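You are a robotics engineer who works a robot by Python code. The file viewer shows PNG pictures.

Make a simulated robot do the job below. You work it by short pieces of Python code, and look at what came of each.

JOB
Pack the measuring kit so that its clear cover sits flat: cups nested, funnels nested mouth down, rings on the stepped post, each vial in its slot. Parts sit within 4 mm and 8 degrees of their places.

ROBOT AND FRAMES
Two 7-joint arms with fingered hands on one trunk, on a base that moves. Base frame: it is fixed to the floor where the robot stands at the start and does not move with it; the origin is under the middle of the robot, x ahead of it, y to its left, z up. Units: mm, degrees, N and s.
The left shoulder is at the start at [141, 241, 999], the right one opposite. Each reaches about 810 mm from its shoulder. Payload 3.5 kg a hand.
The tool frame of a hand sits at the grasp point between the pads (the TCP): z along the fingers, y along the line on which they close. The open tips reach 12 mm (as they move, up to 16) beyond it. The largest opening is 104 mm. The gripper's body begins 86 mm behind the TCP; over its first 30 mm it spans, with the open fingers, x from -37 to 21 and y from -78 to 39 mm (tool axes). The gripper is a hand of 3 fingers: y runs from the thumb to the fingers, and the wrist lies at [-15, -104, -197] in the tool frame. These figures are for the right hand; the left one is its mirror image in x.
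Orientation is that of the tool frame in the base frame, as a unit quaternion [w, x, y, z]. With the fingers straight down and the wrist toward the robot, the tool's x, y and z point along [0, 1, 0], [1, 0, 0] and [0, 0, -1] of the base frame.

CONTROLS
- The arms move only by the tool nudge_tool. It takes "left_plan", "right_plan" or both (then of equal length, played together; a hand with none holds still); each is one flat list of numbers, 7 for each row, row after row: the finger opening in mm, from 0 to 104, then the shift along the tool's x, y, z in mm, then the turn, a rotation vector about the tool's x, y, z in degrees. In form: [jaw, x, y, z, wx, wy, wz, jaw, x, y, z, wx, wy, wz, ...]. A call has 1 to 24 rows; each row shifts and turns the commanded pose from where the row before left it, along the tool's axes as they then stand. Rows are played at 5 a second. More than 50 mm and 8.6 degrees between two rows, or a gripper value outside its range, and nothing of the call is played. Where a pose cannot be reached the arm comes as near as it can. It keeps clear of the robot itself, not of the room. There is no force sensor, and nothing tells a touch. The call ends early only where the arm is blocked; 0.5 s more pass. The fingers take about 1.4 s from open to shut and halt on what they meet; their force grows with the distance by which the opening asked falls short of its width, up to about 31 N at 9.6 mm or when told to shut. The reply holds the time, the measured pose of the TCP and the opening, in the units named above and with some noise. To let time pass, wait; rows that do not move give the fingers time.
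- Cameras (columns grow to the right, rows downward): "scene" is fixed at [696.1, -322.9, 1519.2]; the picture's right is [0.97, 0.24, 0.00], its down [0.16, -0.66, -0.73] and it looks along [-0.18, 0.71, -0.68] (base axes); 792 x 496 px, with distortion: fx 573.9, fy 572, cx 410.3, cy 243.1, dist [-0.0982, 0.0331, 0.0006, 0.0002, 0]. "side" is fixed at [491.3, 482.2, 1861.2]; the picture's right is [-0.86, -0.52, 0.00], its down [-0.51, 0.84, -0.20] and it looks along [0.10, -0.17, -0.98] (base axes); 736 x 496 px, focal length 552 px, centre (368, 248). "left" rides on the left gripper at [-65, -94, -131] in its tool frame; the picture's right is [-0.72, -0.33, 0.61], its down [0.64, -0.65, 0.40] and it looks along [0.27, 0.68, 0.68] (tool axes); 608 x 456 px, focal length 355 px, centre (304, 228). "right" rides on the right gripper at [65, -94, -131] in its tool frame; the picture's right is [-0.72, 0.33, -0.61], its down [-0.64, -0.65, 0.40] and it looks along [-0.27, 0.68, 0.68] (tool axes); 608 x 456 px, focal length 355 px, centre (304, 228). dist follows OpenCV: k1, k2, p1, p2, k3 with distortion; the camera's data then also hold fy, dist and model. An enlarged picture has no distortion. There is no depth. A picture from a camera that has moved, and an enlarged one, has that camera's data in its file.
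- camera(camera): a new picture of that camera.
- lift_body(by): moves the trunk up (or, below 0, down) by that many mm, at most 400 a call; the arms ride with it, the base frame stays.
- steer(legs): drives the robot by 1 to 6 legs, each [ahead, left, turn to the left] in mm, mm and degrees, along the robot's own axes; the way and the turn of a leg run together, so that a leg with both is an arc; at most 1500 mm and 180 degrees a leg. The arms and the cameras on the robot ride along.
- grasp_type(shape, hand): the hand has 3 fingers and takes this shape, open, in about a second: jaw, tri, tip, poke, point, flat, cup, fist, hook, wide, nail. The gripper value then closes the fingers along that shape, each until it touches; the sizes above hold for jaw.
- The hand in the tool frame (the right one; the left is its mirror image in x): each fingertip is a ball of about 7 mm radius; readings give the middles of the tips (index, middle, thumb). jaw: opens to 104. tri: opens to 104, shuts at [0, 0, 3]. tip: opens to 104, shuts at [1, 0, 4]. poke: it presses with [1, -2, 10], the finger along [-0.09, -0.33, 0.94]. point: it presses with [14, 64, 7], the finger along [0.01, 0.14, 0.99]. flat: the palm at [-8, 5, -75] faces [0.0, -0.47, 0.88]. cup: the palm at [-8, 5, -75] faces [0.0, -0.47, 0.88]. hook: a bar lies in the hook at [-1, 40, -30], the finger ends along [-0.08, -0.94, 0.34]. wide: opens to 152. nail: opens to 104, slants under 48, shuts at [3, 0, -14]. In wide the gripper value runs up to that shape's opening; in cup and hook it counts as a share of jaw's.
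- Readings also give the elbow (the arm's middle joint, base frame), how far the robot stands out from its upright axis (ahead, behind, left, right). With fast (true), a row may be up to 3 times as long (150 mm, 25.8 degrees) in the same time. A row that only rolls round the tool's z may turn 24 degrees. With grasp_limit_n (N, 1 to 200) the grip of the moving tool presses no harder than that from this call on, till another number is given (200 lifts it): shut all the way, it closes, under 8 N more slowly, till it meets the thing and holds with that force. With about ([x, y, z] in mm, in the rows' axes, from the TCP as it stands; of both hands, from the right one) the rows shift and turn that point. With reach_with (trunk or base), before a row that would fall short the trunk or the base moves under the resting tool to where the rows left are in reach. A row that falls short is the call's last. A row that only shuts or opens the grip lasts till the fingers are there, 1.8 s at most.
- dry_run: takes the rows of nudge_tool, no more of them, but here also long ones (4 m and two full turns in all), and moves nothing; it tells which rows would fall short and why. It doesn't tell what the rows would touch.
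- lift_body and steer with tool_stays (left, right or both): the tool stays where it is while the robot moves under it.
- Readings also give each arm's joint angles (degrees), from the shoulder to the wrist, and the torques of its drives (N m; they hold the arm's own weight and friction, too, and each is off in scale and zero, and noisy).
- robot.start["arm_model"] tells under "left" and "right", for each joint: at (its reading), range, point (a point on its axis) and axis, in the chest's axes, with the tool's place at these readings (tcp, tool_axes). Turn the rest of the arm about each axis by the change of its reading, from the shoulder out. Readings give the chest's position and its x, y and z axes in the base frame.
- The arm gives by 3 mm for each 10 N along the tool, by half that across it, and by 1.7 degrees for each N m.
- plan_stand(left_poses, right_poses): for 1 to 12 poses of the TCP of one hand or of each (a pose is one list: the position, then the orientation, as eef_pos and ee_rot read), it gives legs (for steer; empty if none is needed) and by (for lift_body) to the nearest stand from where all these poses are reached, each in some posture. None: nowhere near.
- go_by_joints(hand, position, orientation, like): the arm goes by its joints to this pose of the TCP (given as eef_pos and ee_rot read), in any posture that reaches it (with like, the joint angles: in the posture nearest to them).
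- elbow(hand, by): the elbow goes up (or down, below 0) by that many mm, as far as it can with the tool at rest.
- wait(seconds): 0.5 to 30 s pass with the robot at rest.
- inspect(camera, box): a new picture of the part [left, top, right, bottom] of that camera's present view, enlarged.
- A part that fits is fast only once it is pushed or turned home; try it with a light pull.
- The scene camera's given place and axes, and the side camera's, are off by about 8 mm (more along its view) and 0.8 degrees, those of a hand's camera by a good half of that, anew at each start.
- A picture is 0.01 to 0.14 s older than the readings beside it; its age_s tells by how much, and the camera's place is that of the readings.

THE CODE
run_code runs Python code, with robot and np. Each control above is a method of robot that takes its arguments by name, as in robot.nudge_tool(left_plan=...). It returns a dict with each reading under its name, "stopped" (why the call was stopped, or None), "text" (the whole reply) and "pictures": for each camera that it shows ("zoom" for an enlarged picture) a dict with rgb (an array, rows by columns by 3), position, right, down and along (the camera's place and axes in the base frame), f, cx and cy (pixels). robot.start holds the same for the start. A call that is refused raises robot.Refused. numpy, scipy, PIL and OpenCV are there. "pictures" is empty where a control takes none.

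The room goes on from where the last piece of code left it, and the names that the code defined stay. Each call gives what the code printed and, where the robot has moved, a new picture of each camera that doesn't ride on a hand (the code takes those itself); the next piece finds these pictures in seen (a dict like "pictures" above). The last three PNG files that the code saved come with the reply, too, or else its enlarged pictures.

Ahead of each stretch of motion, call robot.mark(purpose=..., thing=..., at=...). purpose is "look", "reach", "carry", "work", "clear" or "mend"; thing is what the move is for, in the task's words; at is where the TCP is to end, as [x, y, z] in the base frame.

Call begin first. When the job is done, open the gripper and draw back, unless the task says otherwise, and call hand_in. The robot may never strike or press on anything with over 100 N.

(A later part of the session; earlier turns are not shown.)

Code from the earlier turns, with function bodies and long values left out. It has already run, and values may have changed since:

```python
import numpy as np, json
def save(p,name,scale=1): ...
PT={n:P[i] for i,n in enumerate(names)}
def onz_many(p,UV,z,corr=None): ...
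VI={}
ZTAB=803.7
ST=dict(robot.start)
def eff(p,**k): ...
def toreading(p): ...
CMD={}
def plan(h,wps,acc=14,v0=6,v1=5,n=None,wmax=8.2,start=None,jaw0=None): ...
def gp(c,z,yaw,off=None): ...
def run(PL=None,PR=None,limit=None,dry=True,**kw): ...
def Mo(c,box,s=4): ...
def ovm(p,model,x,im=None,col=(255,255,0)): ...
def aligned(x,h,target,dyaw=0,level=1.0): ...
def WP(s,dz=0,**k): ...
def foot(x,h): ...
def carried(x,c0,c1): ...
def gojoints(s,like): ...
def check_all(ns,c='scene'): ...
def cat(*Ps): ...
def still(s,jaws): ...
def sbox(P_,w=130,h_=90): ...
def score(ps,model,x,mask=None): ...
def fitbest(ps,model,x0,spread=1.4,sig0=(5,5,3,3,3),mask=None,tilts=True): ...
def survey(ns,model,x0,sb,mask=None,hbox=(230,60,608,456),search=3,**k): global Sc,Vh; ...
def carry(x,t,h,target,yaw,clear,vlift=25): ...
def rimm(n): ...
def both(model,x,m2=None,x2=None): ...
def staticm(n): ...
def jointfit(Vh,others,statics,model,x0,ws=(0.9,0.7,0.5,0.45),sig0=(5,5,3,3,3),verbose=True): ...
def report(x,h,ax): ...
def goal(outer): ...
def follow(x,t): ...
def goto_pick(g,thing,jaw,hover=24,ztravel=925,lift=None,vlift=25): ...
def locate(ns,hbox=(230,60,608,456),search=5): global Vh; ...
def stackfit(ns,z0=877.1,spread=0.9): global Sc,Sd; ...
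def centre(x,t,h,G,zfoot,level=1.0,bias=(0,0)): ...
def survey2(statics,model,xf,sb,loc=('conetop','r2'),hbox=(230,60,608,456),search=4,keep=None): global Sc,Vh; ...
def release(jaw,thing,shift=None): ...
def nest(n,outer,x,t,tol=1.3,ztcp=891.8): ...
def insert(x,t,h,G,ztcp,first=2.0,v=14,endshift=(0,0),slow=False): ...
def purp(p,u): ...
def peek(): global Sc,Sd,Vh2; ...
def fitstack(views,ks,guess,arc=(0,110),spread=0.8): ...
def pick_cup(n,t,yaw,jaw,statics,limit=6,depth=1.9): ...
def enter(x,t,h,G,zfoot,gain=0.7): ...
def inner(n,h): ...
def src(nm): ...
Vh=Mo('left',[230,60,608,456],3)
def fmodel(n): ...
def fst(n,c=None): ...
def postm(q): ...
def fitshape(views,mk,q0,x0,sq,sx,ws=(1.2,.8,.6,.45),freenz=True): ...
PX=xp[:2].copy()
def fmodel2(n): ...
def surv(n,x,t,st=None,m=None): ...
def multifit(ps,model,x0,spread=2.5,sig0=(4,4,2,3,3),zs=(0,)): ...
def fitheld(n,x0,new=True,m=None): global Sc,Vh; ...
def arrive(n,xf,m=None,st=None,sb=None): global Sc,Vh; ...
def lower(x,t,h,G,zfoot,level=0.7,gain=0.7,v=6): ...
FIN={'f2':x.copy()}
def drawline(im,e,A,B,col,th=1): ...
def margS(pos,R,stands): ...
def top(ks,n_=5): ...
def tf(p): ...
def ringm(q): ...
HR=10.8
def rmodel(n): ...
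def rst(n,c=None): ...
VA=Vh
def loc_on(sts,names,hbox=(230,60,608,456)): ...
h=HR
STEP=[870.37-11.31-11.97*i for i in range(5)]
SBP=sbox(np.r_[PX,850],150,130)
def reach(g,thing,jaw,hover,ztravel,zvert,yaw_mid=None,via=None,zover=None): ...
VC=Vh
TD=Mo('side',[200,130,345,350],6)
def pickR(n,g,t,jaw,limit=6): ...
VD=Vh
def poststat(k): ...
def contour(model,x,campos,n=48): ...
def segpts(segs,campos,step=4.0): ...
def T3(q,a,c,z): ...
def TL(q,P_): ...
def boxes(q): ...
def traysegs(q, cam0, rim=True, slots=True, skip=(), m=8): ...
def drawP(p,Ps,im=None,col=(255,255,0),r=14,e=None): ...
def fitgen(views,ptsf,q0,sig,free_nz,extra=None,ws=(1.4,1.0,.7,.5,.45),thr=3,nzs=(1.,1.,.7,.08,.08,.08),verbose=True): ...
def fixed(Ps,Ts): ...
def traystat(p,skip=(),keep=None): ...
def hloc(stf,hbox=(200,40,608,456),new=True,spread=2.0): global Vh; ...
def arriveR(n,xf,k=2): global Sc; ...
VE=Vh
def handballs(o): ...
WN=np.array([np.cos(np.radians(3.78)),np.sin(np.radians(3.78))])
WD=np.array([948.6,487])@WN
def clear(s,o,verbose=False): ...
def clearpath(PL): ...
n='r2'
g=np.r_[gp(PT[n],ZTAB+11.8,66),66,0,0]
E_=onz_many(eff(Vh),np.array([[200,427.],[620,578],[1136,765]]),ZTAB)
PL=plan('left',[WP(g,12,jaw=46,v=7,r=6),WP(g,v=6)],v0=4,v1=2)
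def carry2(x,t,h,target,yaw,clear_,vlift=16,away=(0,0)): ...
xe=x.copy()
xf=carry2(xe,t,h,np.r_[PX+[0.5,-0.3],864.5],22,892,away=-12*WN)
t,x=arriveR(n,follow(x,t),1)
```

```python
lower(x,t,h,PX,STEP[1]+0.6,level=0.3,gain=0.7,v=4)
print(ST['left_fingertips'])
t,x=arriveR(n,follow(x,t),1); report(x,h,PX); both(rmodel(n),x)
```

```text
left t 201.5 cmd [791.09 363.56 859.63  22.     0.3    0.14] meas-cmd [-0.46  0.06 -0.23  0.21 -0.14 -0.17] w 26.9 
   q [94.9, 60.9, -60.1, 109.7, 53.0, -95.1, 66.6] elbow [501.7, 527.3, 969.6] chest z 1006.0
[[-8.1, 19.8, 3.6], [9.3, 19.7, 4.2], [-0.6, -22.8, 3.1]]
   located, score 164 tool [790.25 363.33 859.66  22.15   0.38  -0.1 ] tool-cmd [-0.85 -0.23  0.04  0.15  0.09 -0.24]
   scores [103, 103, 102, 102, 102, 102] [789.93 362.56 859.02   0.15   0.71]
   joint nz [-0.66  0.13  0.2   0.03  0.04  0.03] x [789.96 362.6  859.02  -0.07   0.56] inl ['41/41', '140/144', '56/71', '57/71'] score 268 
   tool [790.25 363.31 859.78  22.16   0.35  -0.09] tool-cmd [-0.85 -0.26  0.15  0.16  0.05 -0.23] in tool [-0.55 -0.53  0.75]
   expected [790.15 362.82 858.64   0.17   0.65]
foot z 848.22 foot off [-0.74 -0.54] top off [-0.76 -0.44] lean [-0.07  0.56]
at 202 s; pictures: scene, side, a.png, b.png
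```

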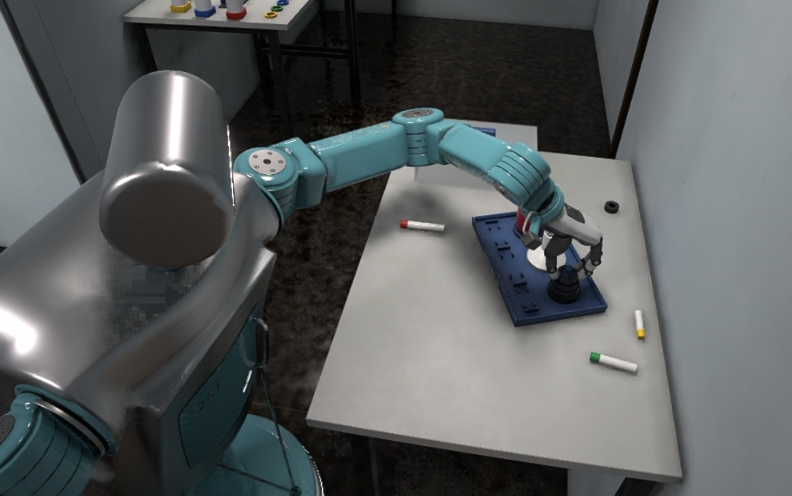

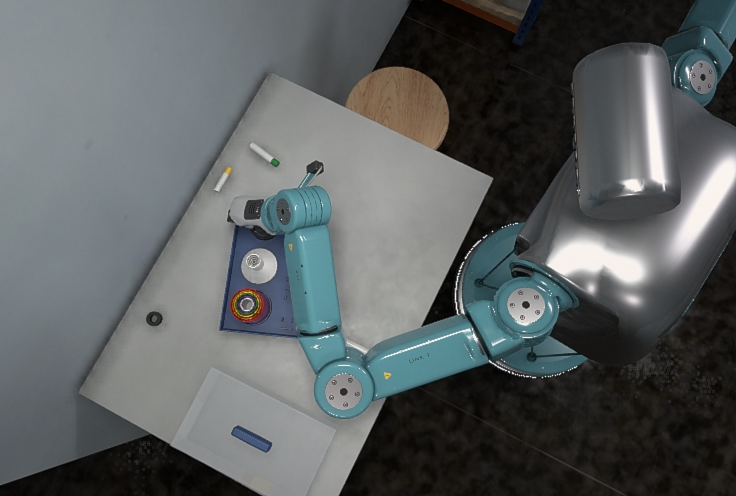

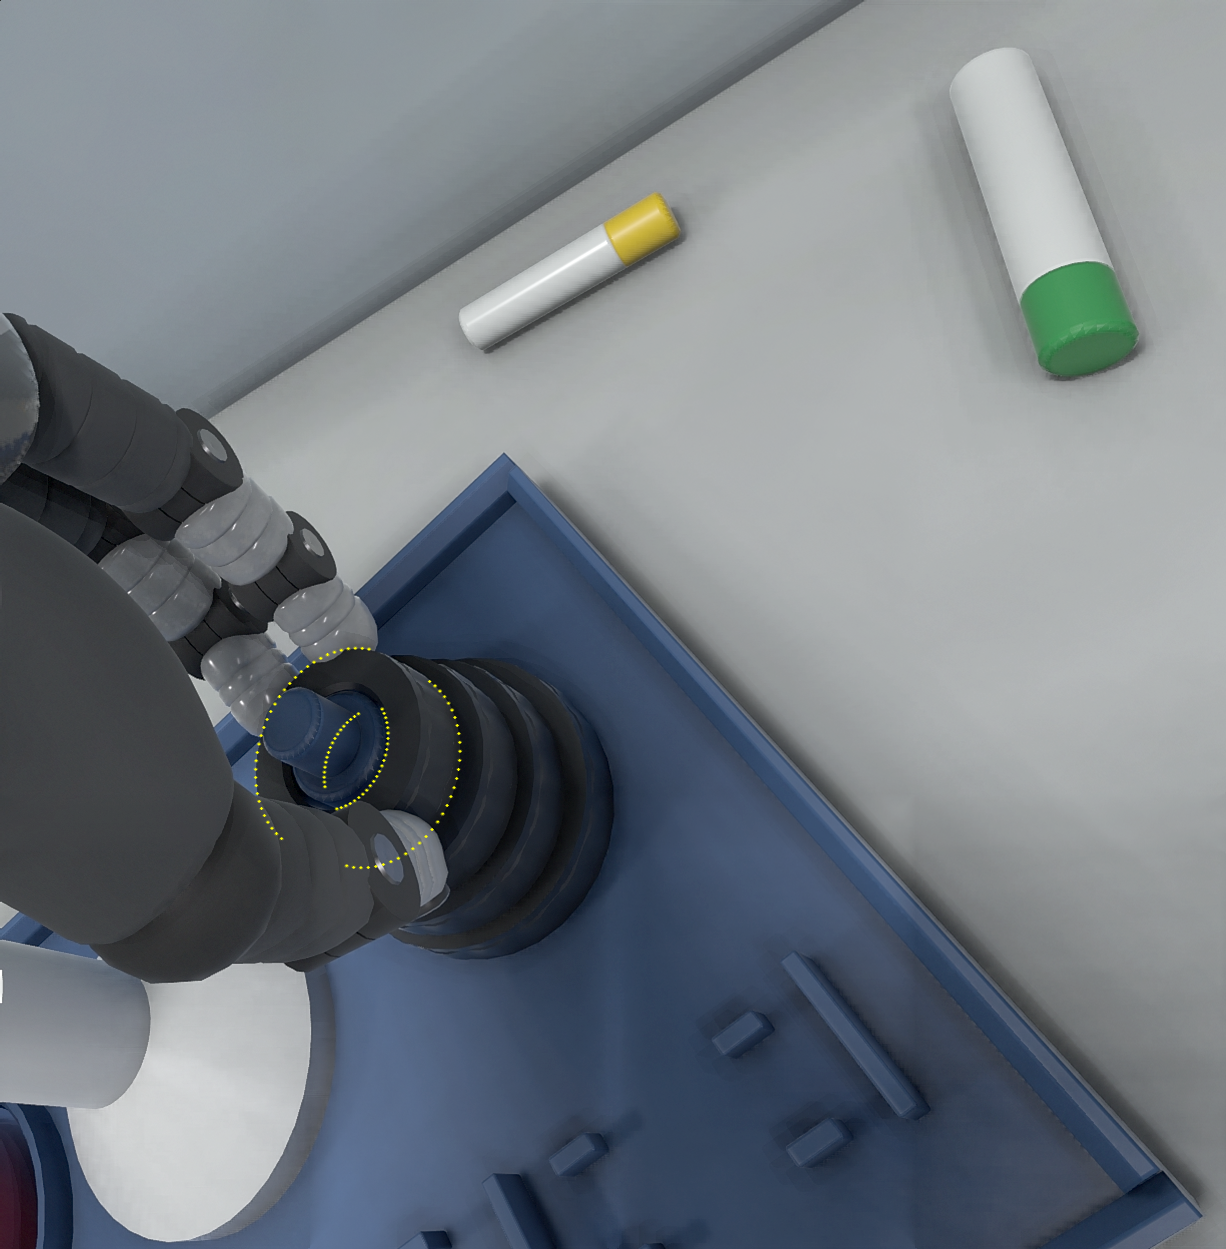

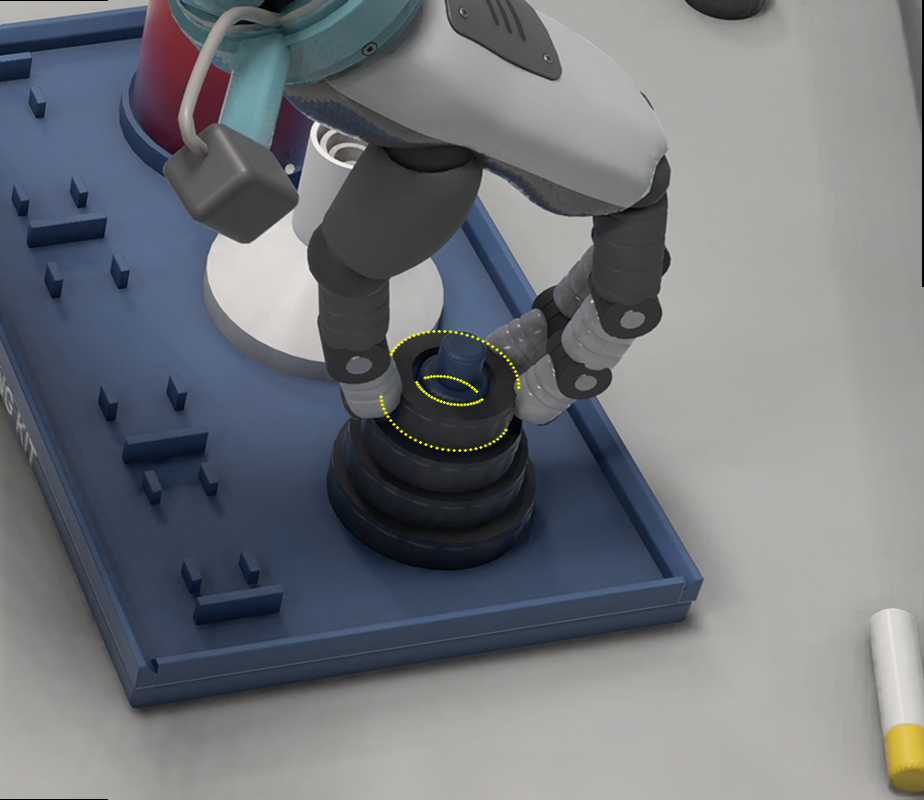

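```python
release(43,'second smallest ring')
S_=Mo('scene',SBP,6); x=multifit([S_],rmodel(n),np.r_[PX,STEP[1]+HR,0,0],spread=.7,sig0=(1,1,.5,1,1)); report(x,h,PX); FIN[n]=x.copy(); save(ovm(S_,rmodel(n),x),'b.png')
check_all(['r1'])
CMD['left'][:3]=t[:3]
n='r1'; GO=np.array([-0.5,-1.2,0]); g=np.r_[gp(PT[n],ZTAB+11.8,38),38,0,0]
robot.mark(purpose='reach',thing='smallest ring',at=list(toreading(g[:3])))
c=CMD['left'].copy(); up=c.copy(); up[2]=906; up[4:]=0; hv=g.copy(); hv[:2]-=2*WN; hv[2]+=21; over=hv.copy(); over[2]=890; over[:2]-=4*WN
PL=plan('left',[WP(up,v=25,r=18),WP(over,v=45,r=30),WP(hv,v=14)],v1=4); print(len(PL[1]),clearpath(PL))
run(PL)
t=loc_on([rst(n)],[n]); save(ovm(Vh,*rst(n)),'a.png'); print(clear(t,43))
```

```text
left t 202.7 cmd [791.09 363.56 859.63  22.     0.3    0.14] meas-cmd [-0.46  0.06 -0.03  0.05 -0.07 -0.26] w 41.2 
   q [94.9, 60.9, -60.1, 109.7, 53.0, -95.1, 66.6] elbow [502.3, 527.2, 970.5] chest z 1006.0
   scores [57, 57, 57, 57, 57, 57] [790.14 363.02 857.9   -0.03  -0.56]
foot z 847.1 foot off [-0.58  0.09] top off [-0.58 -0.02] lean [-0.03 -0.56]
r1:0.0(0.75)
12 {'wall': (14.2, 11, 7), 'cups': (54.8, 4, 24), 'funnel': (22.8, 3, 24), 'post': (7.4, 0, 24)}
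left t 205.5 cmd [874.38 623.78 834.57  38.     0.     0.  ] meas-cmd [ 1.23  2.36 -0.47  0.02 -0.26  0.  ] w 41.7 
   q [98.8, 57.8, -58.4, 50.9, 51.4, -71.9, 33.3] elbow [513.5, 518.6, 977.1] chest z 1004.5
   r1 [3.  0.3] 0.7
   nz [-3.06 -0.36  0.02  0.   -0.   -0.  ] cost 1.4 tool [874.04 624.51 833.86  37.84  -0.13   0.24] tool-cmd [-0.35  0.73 -0.71 -0.16 -0.13  0.24]
   joint nz [-3.21 -0.89  0.79  0.02 -0.01 -0.  ] x [0. 0. 0. 0. 0.] inl ['69/71'] score 66 
   tool [873.84 623.95 834.6   37.85  -0.16   0.23] tool-cmd [-0.54  0.18  0.03 -0.15 -0.16  0.23] in tool [   40.1  -1070.57   837.7 ]
{'wall': (14.6, 7), 'cups': (102.9, 40), 'funnel': (116.4, 43), 'post': (152.1, 43)}
at 205 s; pictures: scene, side, b.png, a.png
```

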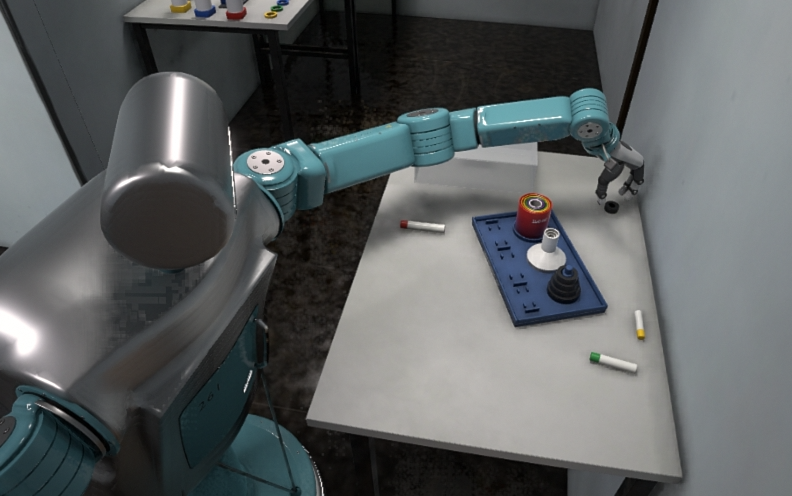

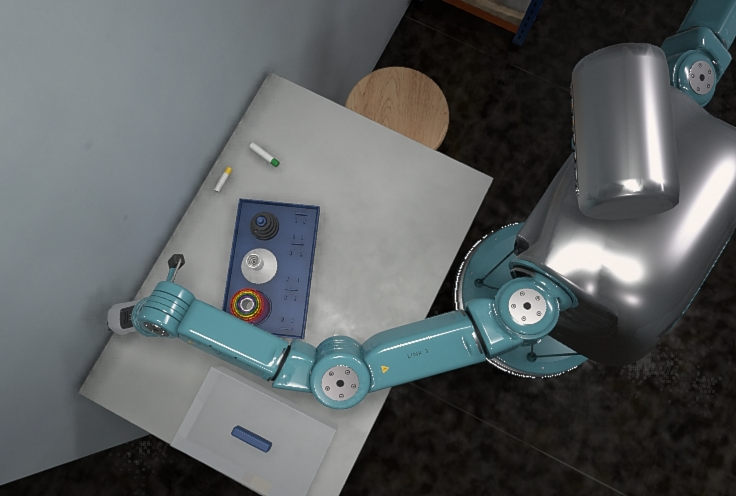

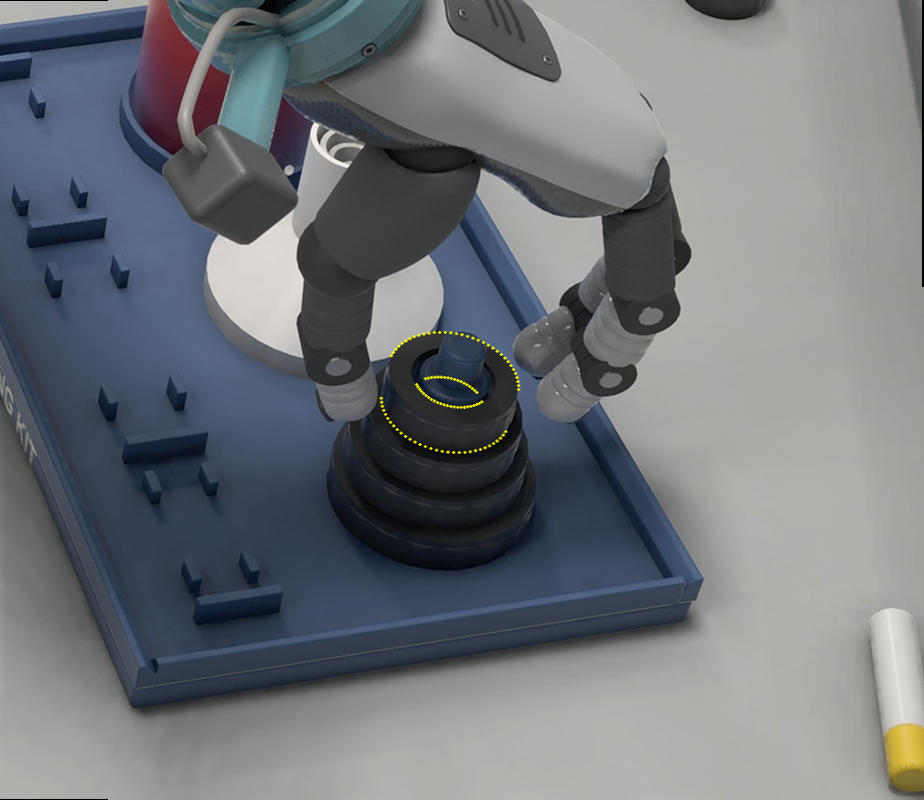

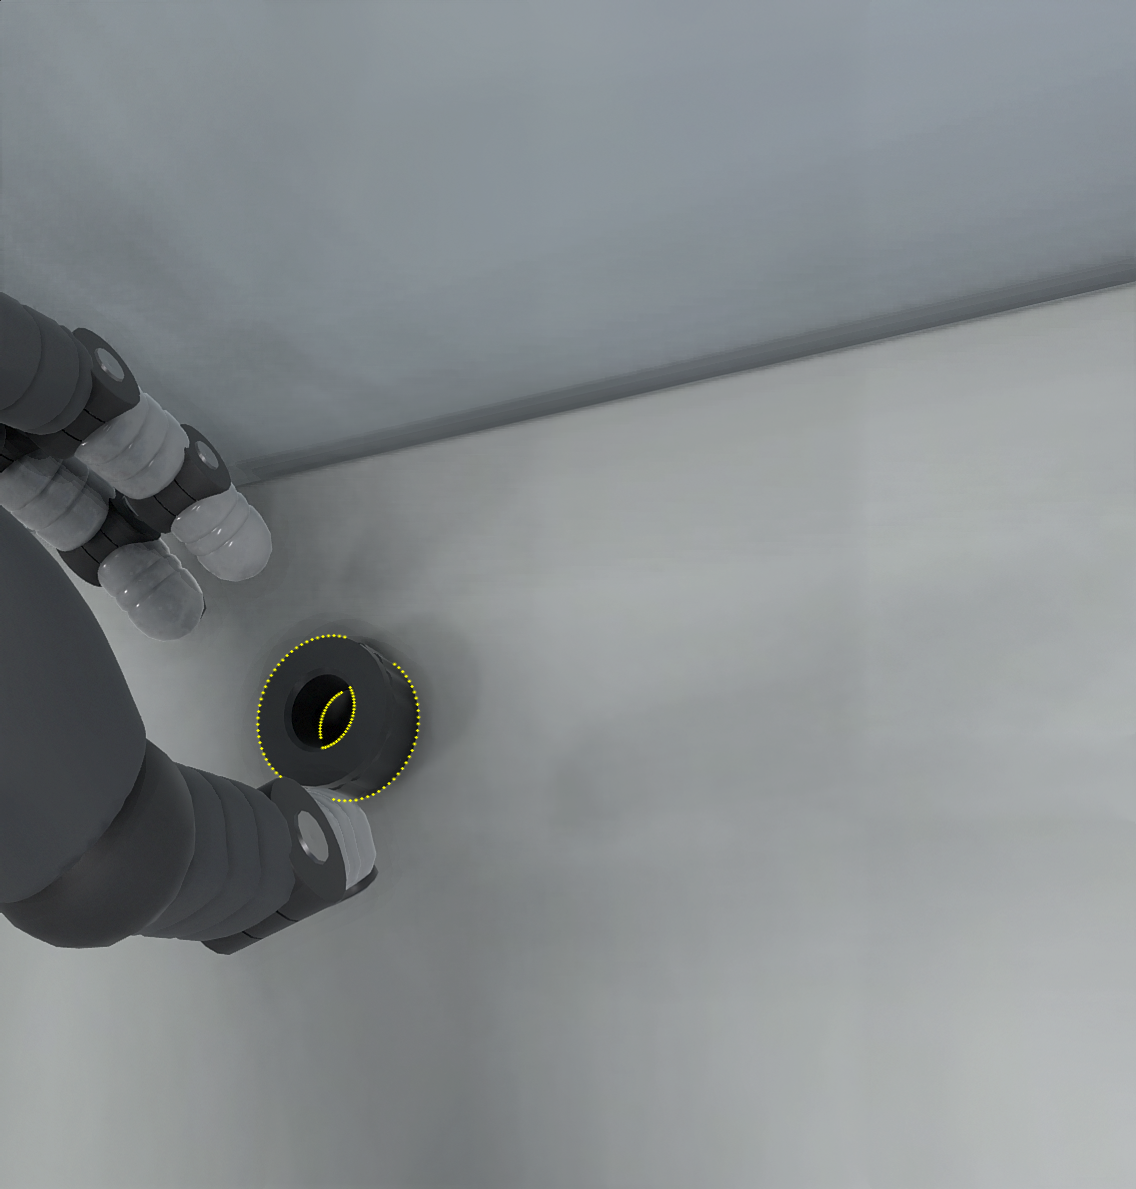

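```python
VG=Vh
CVD=Mo('side',[160,355,350,496],6); VS=Mo('scene',[570,290,690,400],6); VSD=Mo('side',[200,130,300,210],6); RS=Mo('scene',[380,190,470,260],6)
t,x=pickR(n,g,t,43)
```

```text
left t 208.1 cmd [876.38 623.91 813.57  38.     0.     0.  ] meas-cmd [ 0.93  0.32 -0.87  0.02 -0.26  0.  ] w 20.7 
   q [96.1, 57.7, -58.3, 50.8, 51.4, -69.5, 34.2] elbow [513.4, 517.6, 970.7] chest z 1004.5
[[-8.9, 16.7, 3.9], [9.4, 17.9, 4.3], [0.0, -19.1, 3.4]]
   scores [48, 47, 39, 35, 34, 28] [876.74 624.16 812.52   0.67  -0.6 ]
   scores [46, 46, 46, 45, 45, 45] [875.87 623.52 812.52   0.81  -0.6 ]
   joint nz [-1.07 -0.17 -0.44  0.01 -0.01 -0.  ] x [875.88 623.43 812.58   0.89  -0.63] inl ['50/71', '51/71'] score 94 
   tool [875.47 623.13 813.71  37.92  -0.18   0.04] tool-cmd [-0.9  -0.78  0.14 -0.08 -0.18  0.04] in tool [-0.02  0.51  1.13]
at 208 s; pictures: scene, side, a.png, b.png
```

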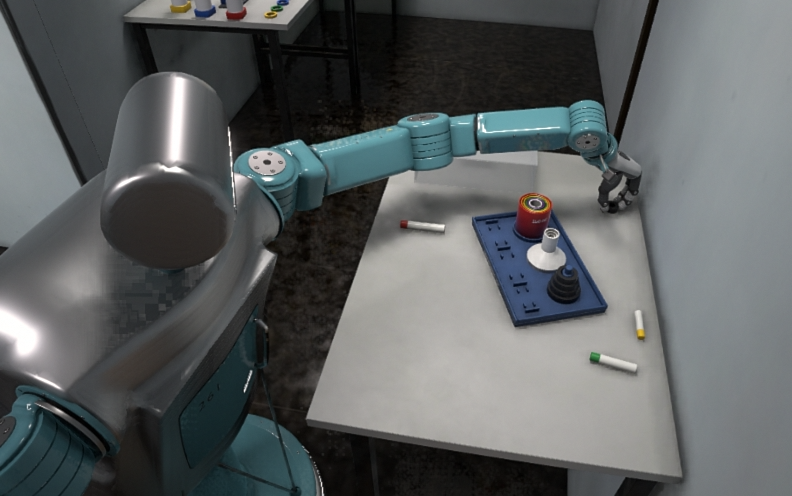

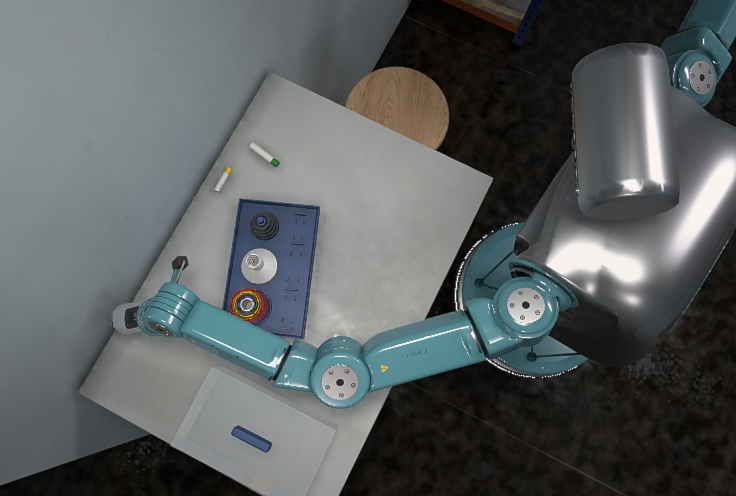

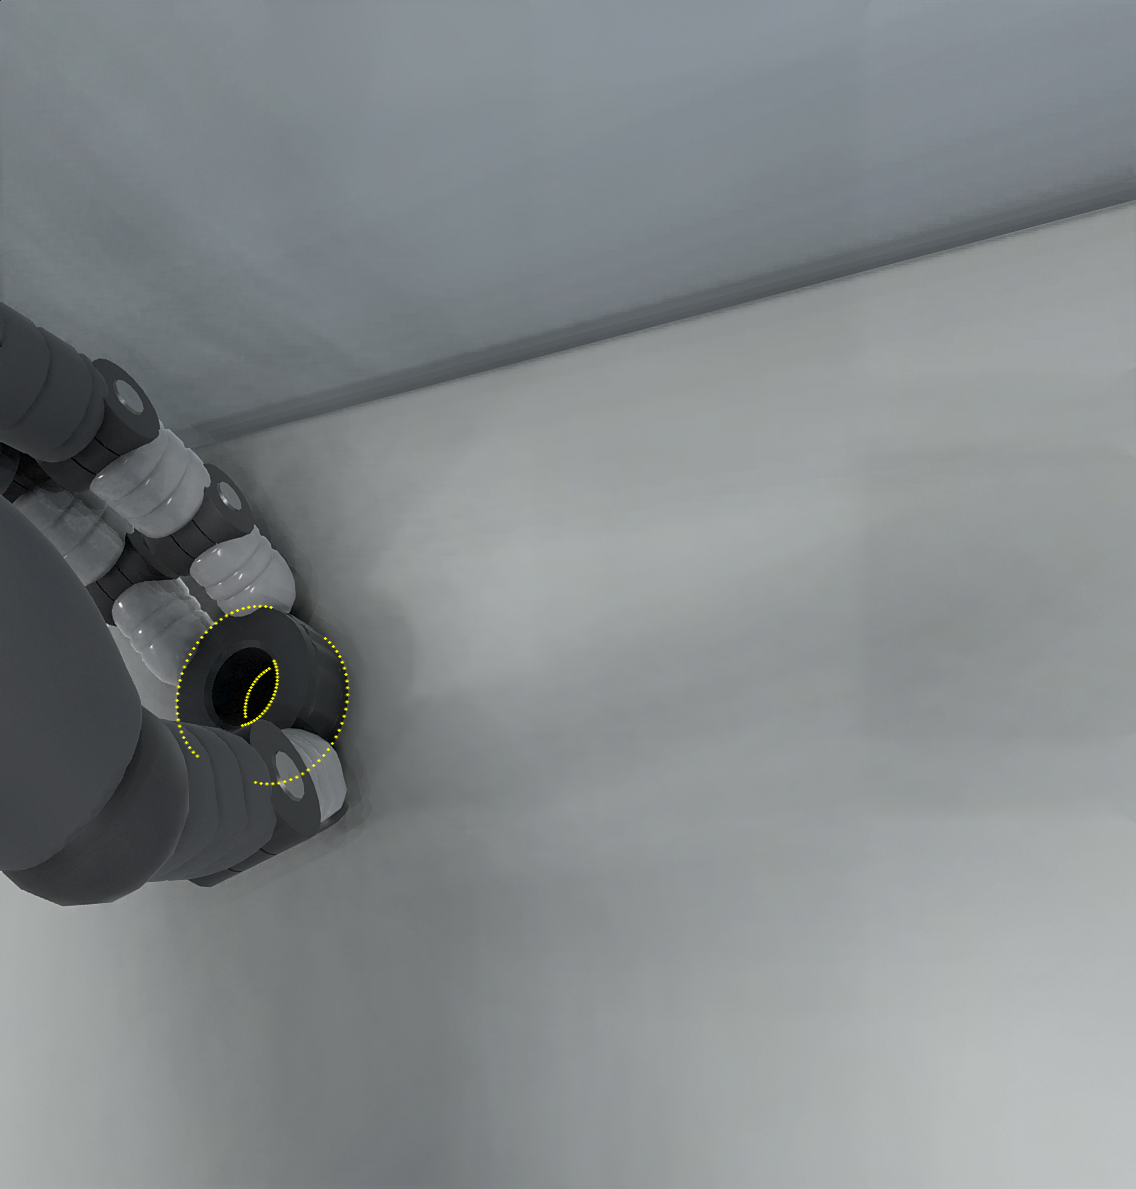

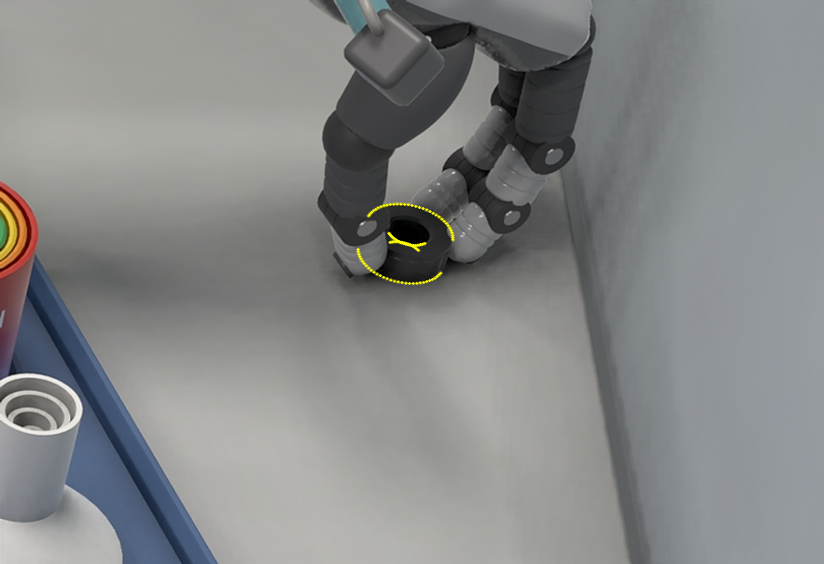

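```python
_rmodel=rmodel
def rmodel(n):
    if n!='r1': return _rmodel(n)
    return [('c',0,13.85,(180,85)),('c',-HR,13.85,(0,80)),('c',-.33,6.9,(0,60)),('c',-1.0,6.9,(180,60))]
robot.mark(purpose='carry',thing='smallest ring',at=list(toreading([PX[0],PX[1],STEP[0]+12])))
xe=x.copy(); xe[3:]*=0.2
xf=carry2(xe,t,h,np.r_[PX+[-0.8,-0.8],876.5],22,896,away=-10*WN)
print(ST['left_fingertips'])
t,x=arriveR(n,xf,1); report(x,h,PX); both(rmodel(n),x)
```

```text
14 {'wall': (19.0, 0, 7), 'cups': (61.7, 8, 24), 'funnel': (34.8, 9, 24), 'post': (7.7, 13, 12)}
left t 211.9 cmd [789.45 362.07 888.43  22.     0.06  -0.21] meas-cmd [ 2.38  0.85 -1.53  0.14 -0.09  0.05] w 19.6 
   q [99.5, 59.9, -60.1, 108.0, 55.8, -98.1, 64.9] elbow [507.7, 522.8, 982.1] chest z 1005.1
[[-7.5, 15.2, 4.1], [9.4, 17.9, 4.3], [0.6, -19.1, 3.2]]
   located, score 163 tool [790.59 362.36 887.61  22.15  -0.01  -0.14] tool-cmd [ 1.15  0.29 -0.82  0.15 -0.07  0.07]
   scores [127, 127, 127, 127, 127, 126] [790.56 362.34 886.7    0.92  -2.21]
   joint nz [-0.83 -0.97  1.09  0.02 -0.02  0.01] x [790.59 362.35 886.7    0.87  -2.36] inl ['29/41', '151/157', '64/75', '71/75'] score 288 
   tool [790.61 362.36 887.67  22.14  -0.04  -0.13] tool-cmd [ 1.17  0.29 -0.76  0.14 -0.1   0.08] in tool [ 0.01 -0.02  0.97]
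   expected [791.09 362.53 886.54  -0.06  -0.06]
foot z 875.91 foot off [-0.29 -0.24] top off [-0.13 -0.69] lean [ 0.87 -2.36]
at 212 s; pictures: scene, side, a.png, b.png
```

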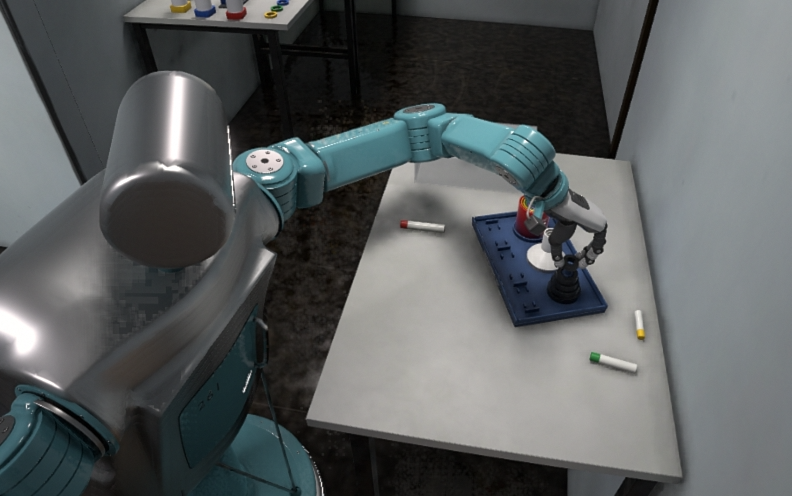

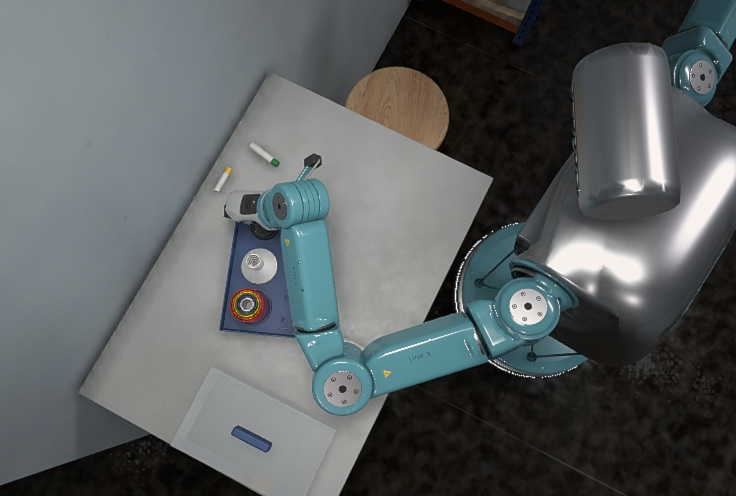

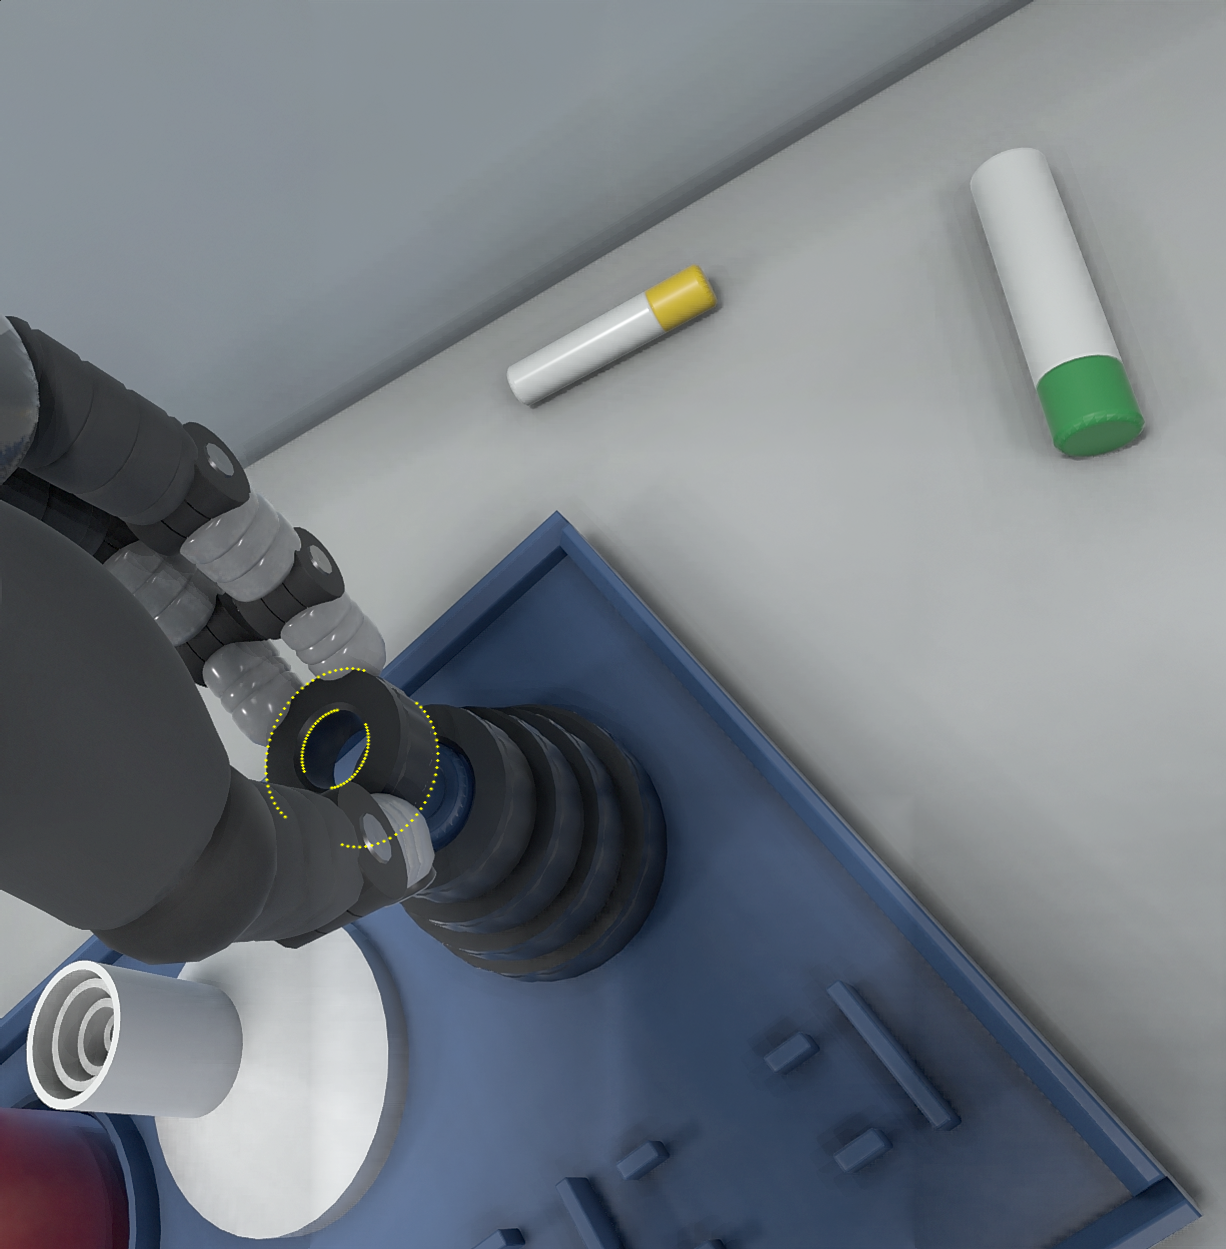

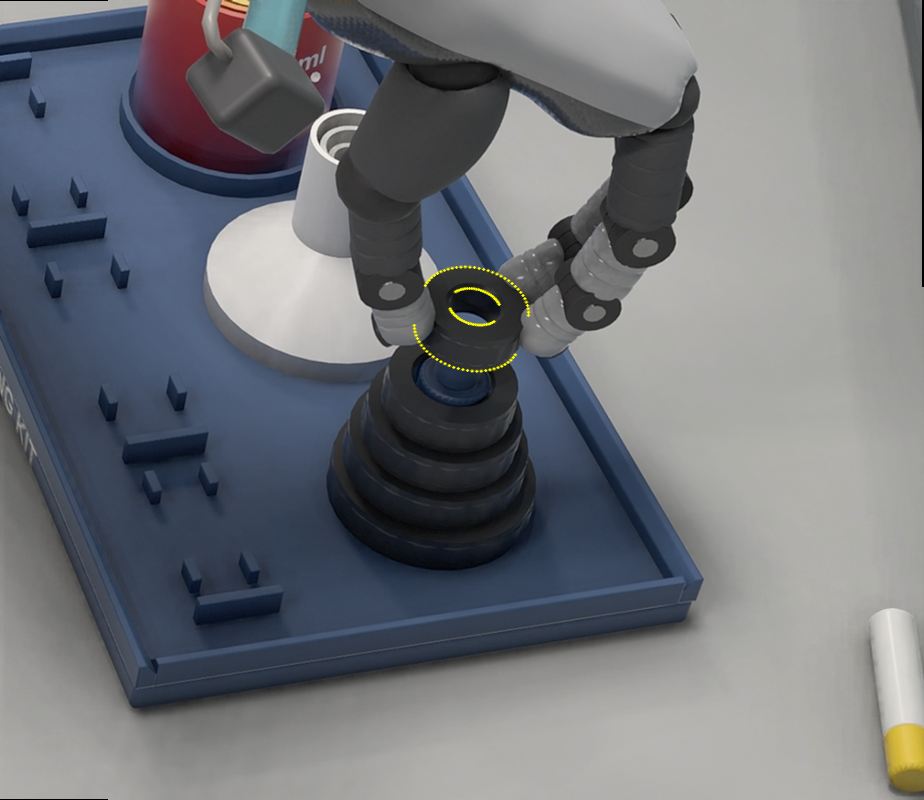

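```python
VH=Vh
lower(x,t,h,PX,STEP[0]+0.6,level=0.6,gain=0.7,v=4)
print(ST['left_fingertips'])
t,x=arriveR(n,follow(x,t),1); report(x,h,PX); both(rmodel(n),x)
```

```text
left t 213.3 cmd [790.71 362.81 871.42  21.99   0.01  -1.72] meas-cmd [ 0.92  2.11 -2.12  0.15  0.05 -0.03] w 19.6 
   q [96.5, 61.7, -59.9, 109.5, 55.1, -94.6, 66.5] elbow [500.1, 529.9, 976.0] chest z 1005.2
[[-7.5, 15.2, 4.1], [9.4, 17.9, 4.3], [1.0, -18.7, 3.0]]
   located, score 147 tool [790.31 363.66 872.04  22.02   0.17  -1.67] tool-cmd [-0.4   0.84  0.62  0.03  0.16  0.05]
   scores [128, 128, 128, 128, 128, 128] [790.33 363.29 871.24  -0.02  -0.87]
   joint nz [-0.56  0.19  0.3   0.02  0.03  0.06] x [790.33 363.43 871.08  -0.02  -0.96] inl ['21/41', '144/149', '68/75', '70/75'] score 282 
   tool [790.25 363.76 871.98  22.06   0.19  -1.66] tool-cmd [-0.46  0.94  0.56  0.07  0.18  0.05] in tool [-0.31 -0.05  0.91]
   expected [790.25 363.73 871.02   0.08  -1.03]
foot z 860.28 foot off [-0.39  0.58] top off [-0.39  0.4 ] lean [-0.02 -0.96]
at 213 s; pictures: scene, side, a.png, b.png
```

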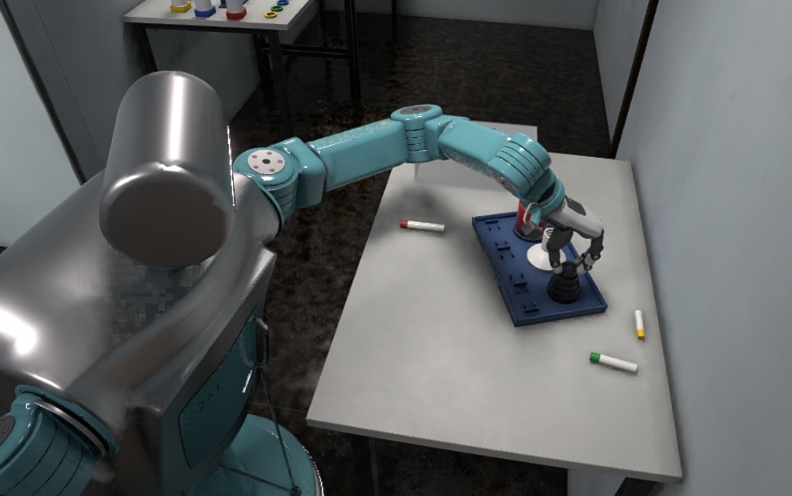

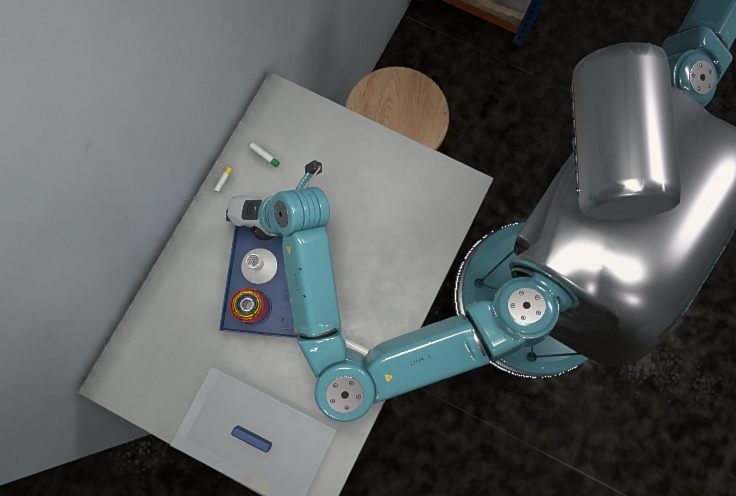

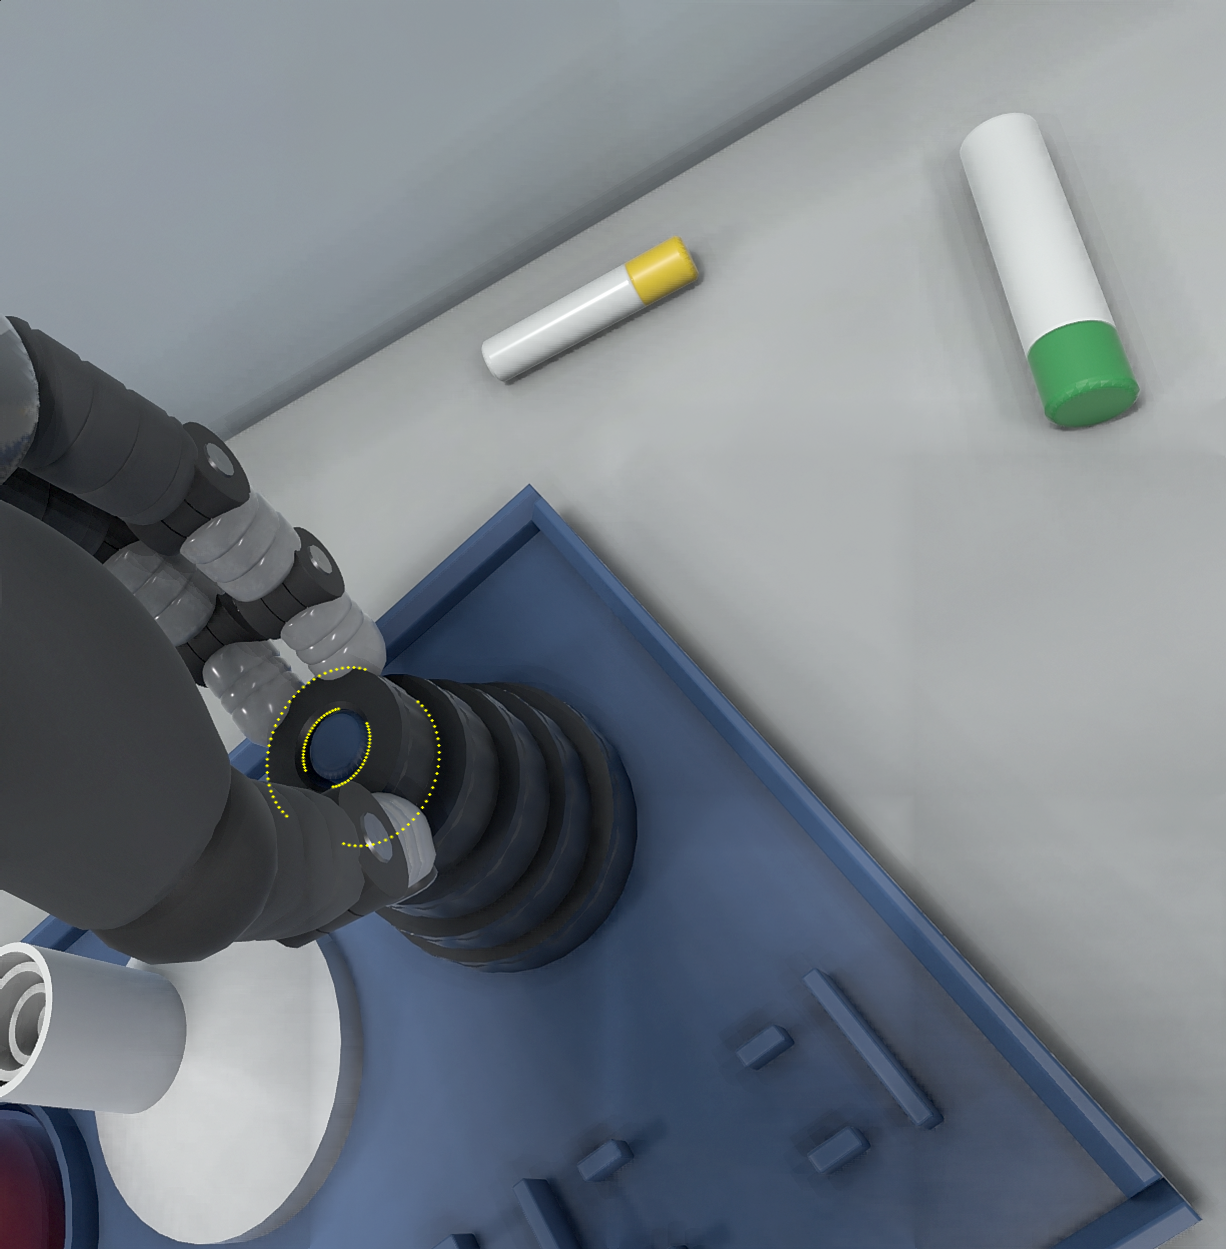

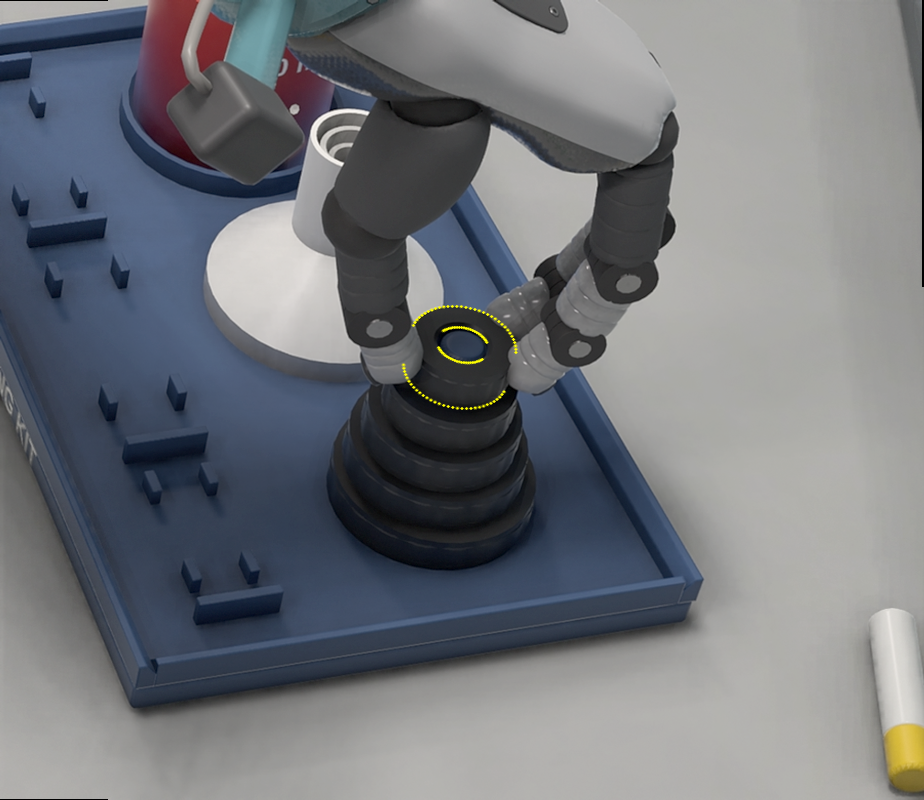

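```python
release(38,'smallest ring')
S_=Mo('scene',SBP,6); x=multifit([S_],rmodel(n),np.r_[PX,STEP[0]+HR,0,0],spread=.7,sig0=(1,1,.5,1,1)); report(x,h,PX); FIN[n]=x.copy()
def vaxis(q): h_,p_=np.radians([q['hd'],q['pt']]); return np.array([np.cos(h_)*np.cos(p_),np.sin(h_)*np.cos(p_),np.sin(p_)])
def vcen(q): return np.array([q['x'],q['y'],q['z']])
def vialpts(q,cam0,q0=None):
    q0=q0 or q; a=vaxis(q); c=vcen(q); d=cam0-c; dp=d-(d@a)*a; D=np.linalg.norm(dp); e1=dp/D; e2=np.cross(a,e1); L=q['L']; Ps=[];Ts=[]
    for s0,s1,r_,k in((-L/2+2,L/2-q['Lc']-1,q['r'],16),(L/2-q['Lc']+1,L/2-2,q['rc'],6)):
        al=np.arccos(r_/D)
        for sg in(1,-1):
            s=np.linspace(s0,s1,k)[:,None]; Ps.append(c+s*a+r_*(np.cos(al)*e1+sg*np.sin(al)*e2)); Ts.append(np.tile(a,(k,1)))
    def arc(s,r_,c0,hw,k=14):
        an=np.radians(c0+np.linspace(-hw,hw,k))[:,None]; Ps.append(c+s*a+r_*(np.cos(an)*e1+np.sin(an)*e2)); Ts.append(-np.sin(an)*e1+np.cos(an)*e2)
    arc(L/2-q['Lc'],q['rc'],0,65,18)
    d0=(cam0-vcen(q0))@vaxis(q0)
    arc(L/2-.3,q['rc']-.6,180 if d0>q0['L']/2 else 0,50); arc(-L/2+.3,q['r']-.6,180 if d0<-q0['L']/2 else 0,50)
    Ps=np.vstack(Ps); return Ps,np.vstack(Ts),np.zeros(len(Ps),int)
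VQ={}
for nm,L_,r_,views in(('yellow',54,6,[VS,VSD,VA,VD,VE,VH]),('green',69,7,[VS,VSD,VA,VD,VE,VH]),('red',84,8,[RS,TD,VC])):
    cp,tl=VI[nm]; d=cp-tl; q0=dict(x=(cp[0]+tl[0])/2,y=(cp[1]+tl[1])/2,z=ZTAB+r_,hd=np.degrees(np.arctan2(d[1],d[0])),pt=0.,L=float(L_),r=float(r_),rc=r_+.1,Lc=14.)
    sg=dict(x=2,y=2,z=.5,hd=2,pt=.5,L=1.5,r=.4,rc=.4,Lc=2)
    print(nm); q,_,_=fitgen(views,lambda q,c,i:vialpts(q,c,q0),q0,sg,[],ws=(2.0,1.4,1.0,.7,.5)); VQ[nm]=q
im=drawP(VH,np.vstack([vialpts(VQ[k],eff(VH)['position'])[0] for k in('yellow','green')]))[100:500,450:1200]; save(im,'a.png',2)
save(drawP(VS,np.vstack([vialpts(VQ[k],eff(VS)['position'])[0] for k in('yellow','green')])),'b.png',1.5)
save(drawP(VC,vialpts(VQ['red'],eff(VC)['position'])[0])[250:450,170:650],'c.png',2.5)
```

```text
left t 214.6 cmd [790.71 362.81 871.42  21.99   0.01  -1.72] meas-cmd [ 0.42  1.71 -1.62  0.22  0.21 -0.06] w 36.9 
   q [96.5, 61.8, -59.9, 109.5, 55.1, -94.6, 66.5] elbow [495.5, 529.7, 973.8] chest z 1005.1
   scores [71, 71, 71, 71, 71, 71] [790.36 363.96 869.97  -0.08  -1.02]
foot z 859.18 foot off [-0.35  1.12] top off [-0.36  0.93] lean [-0.08 -1.02]
yellow
{'x': 918.83, 'y': 323.75, 'z': 806.96, 'hd': -86.93, 'pt': 0.48, 'L': 55.29, 'r': 5.94, 'rc': 5.84, 'Lc': 14.12} ['86/90', '90/90', '89/90', '67/90', '88/90', '88/90'] 463 dnz []
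green
{'x': 875.49, 'y': 236.98, 'z': 808.04, 'hd': 173.11, 'pt': -0.05, 'L': 69.84, 'r': 6.97, 'rc': 6.85, 'Lc': 14.13} ['89/90', '89/90', '90/90', '60/90', '86/90', '84/90'] 460 dnz []
red
{'x': 521.58, 'y': 470.7, 'z': 809.0, 'hd': -175.43, 'pt': 0.07, 'L': 84.82, 'r': 7.99, 'rc': 7.8, 'Lc': 14.02} ['81/90', '21/90', '90/90'] 179 dnz []
at 215 s; pictures: scene, side, a.png, b.png, c.png
```

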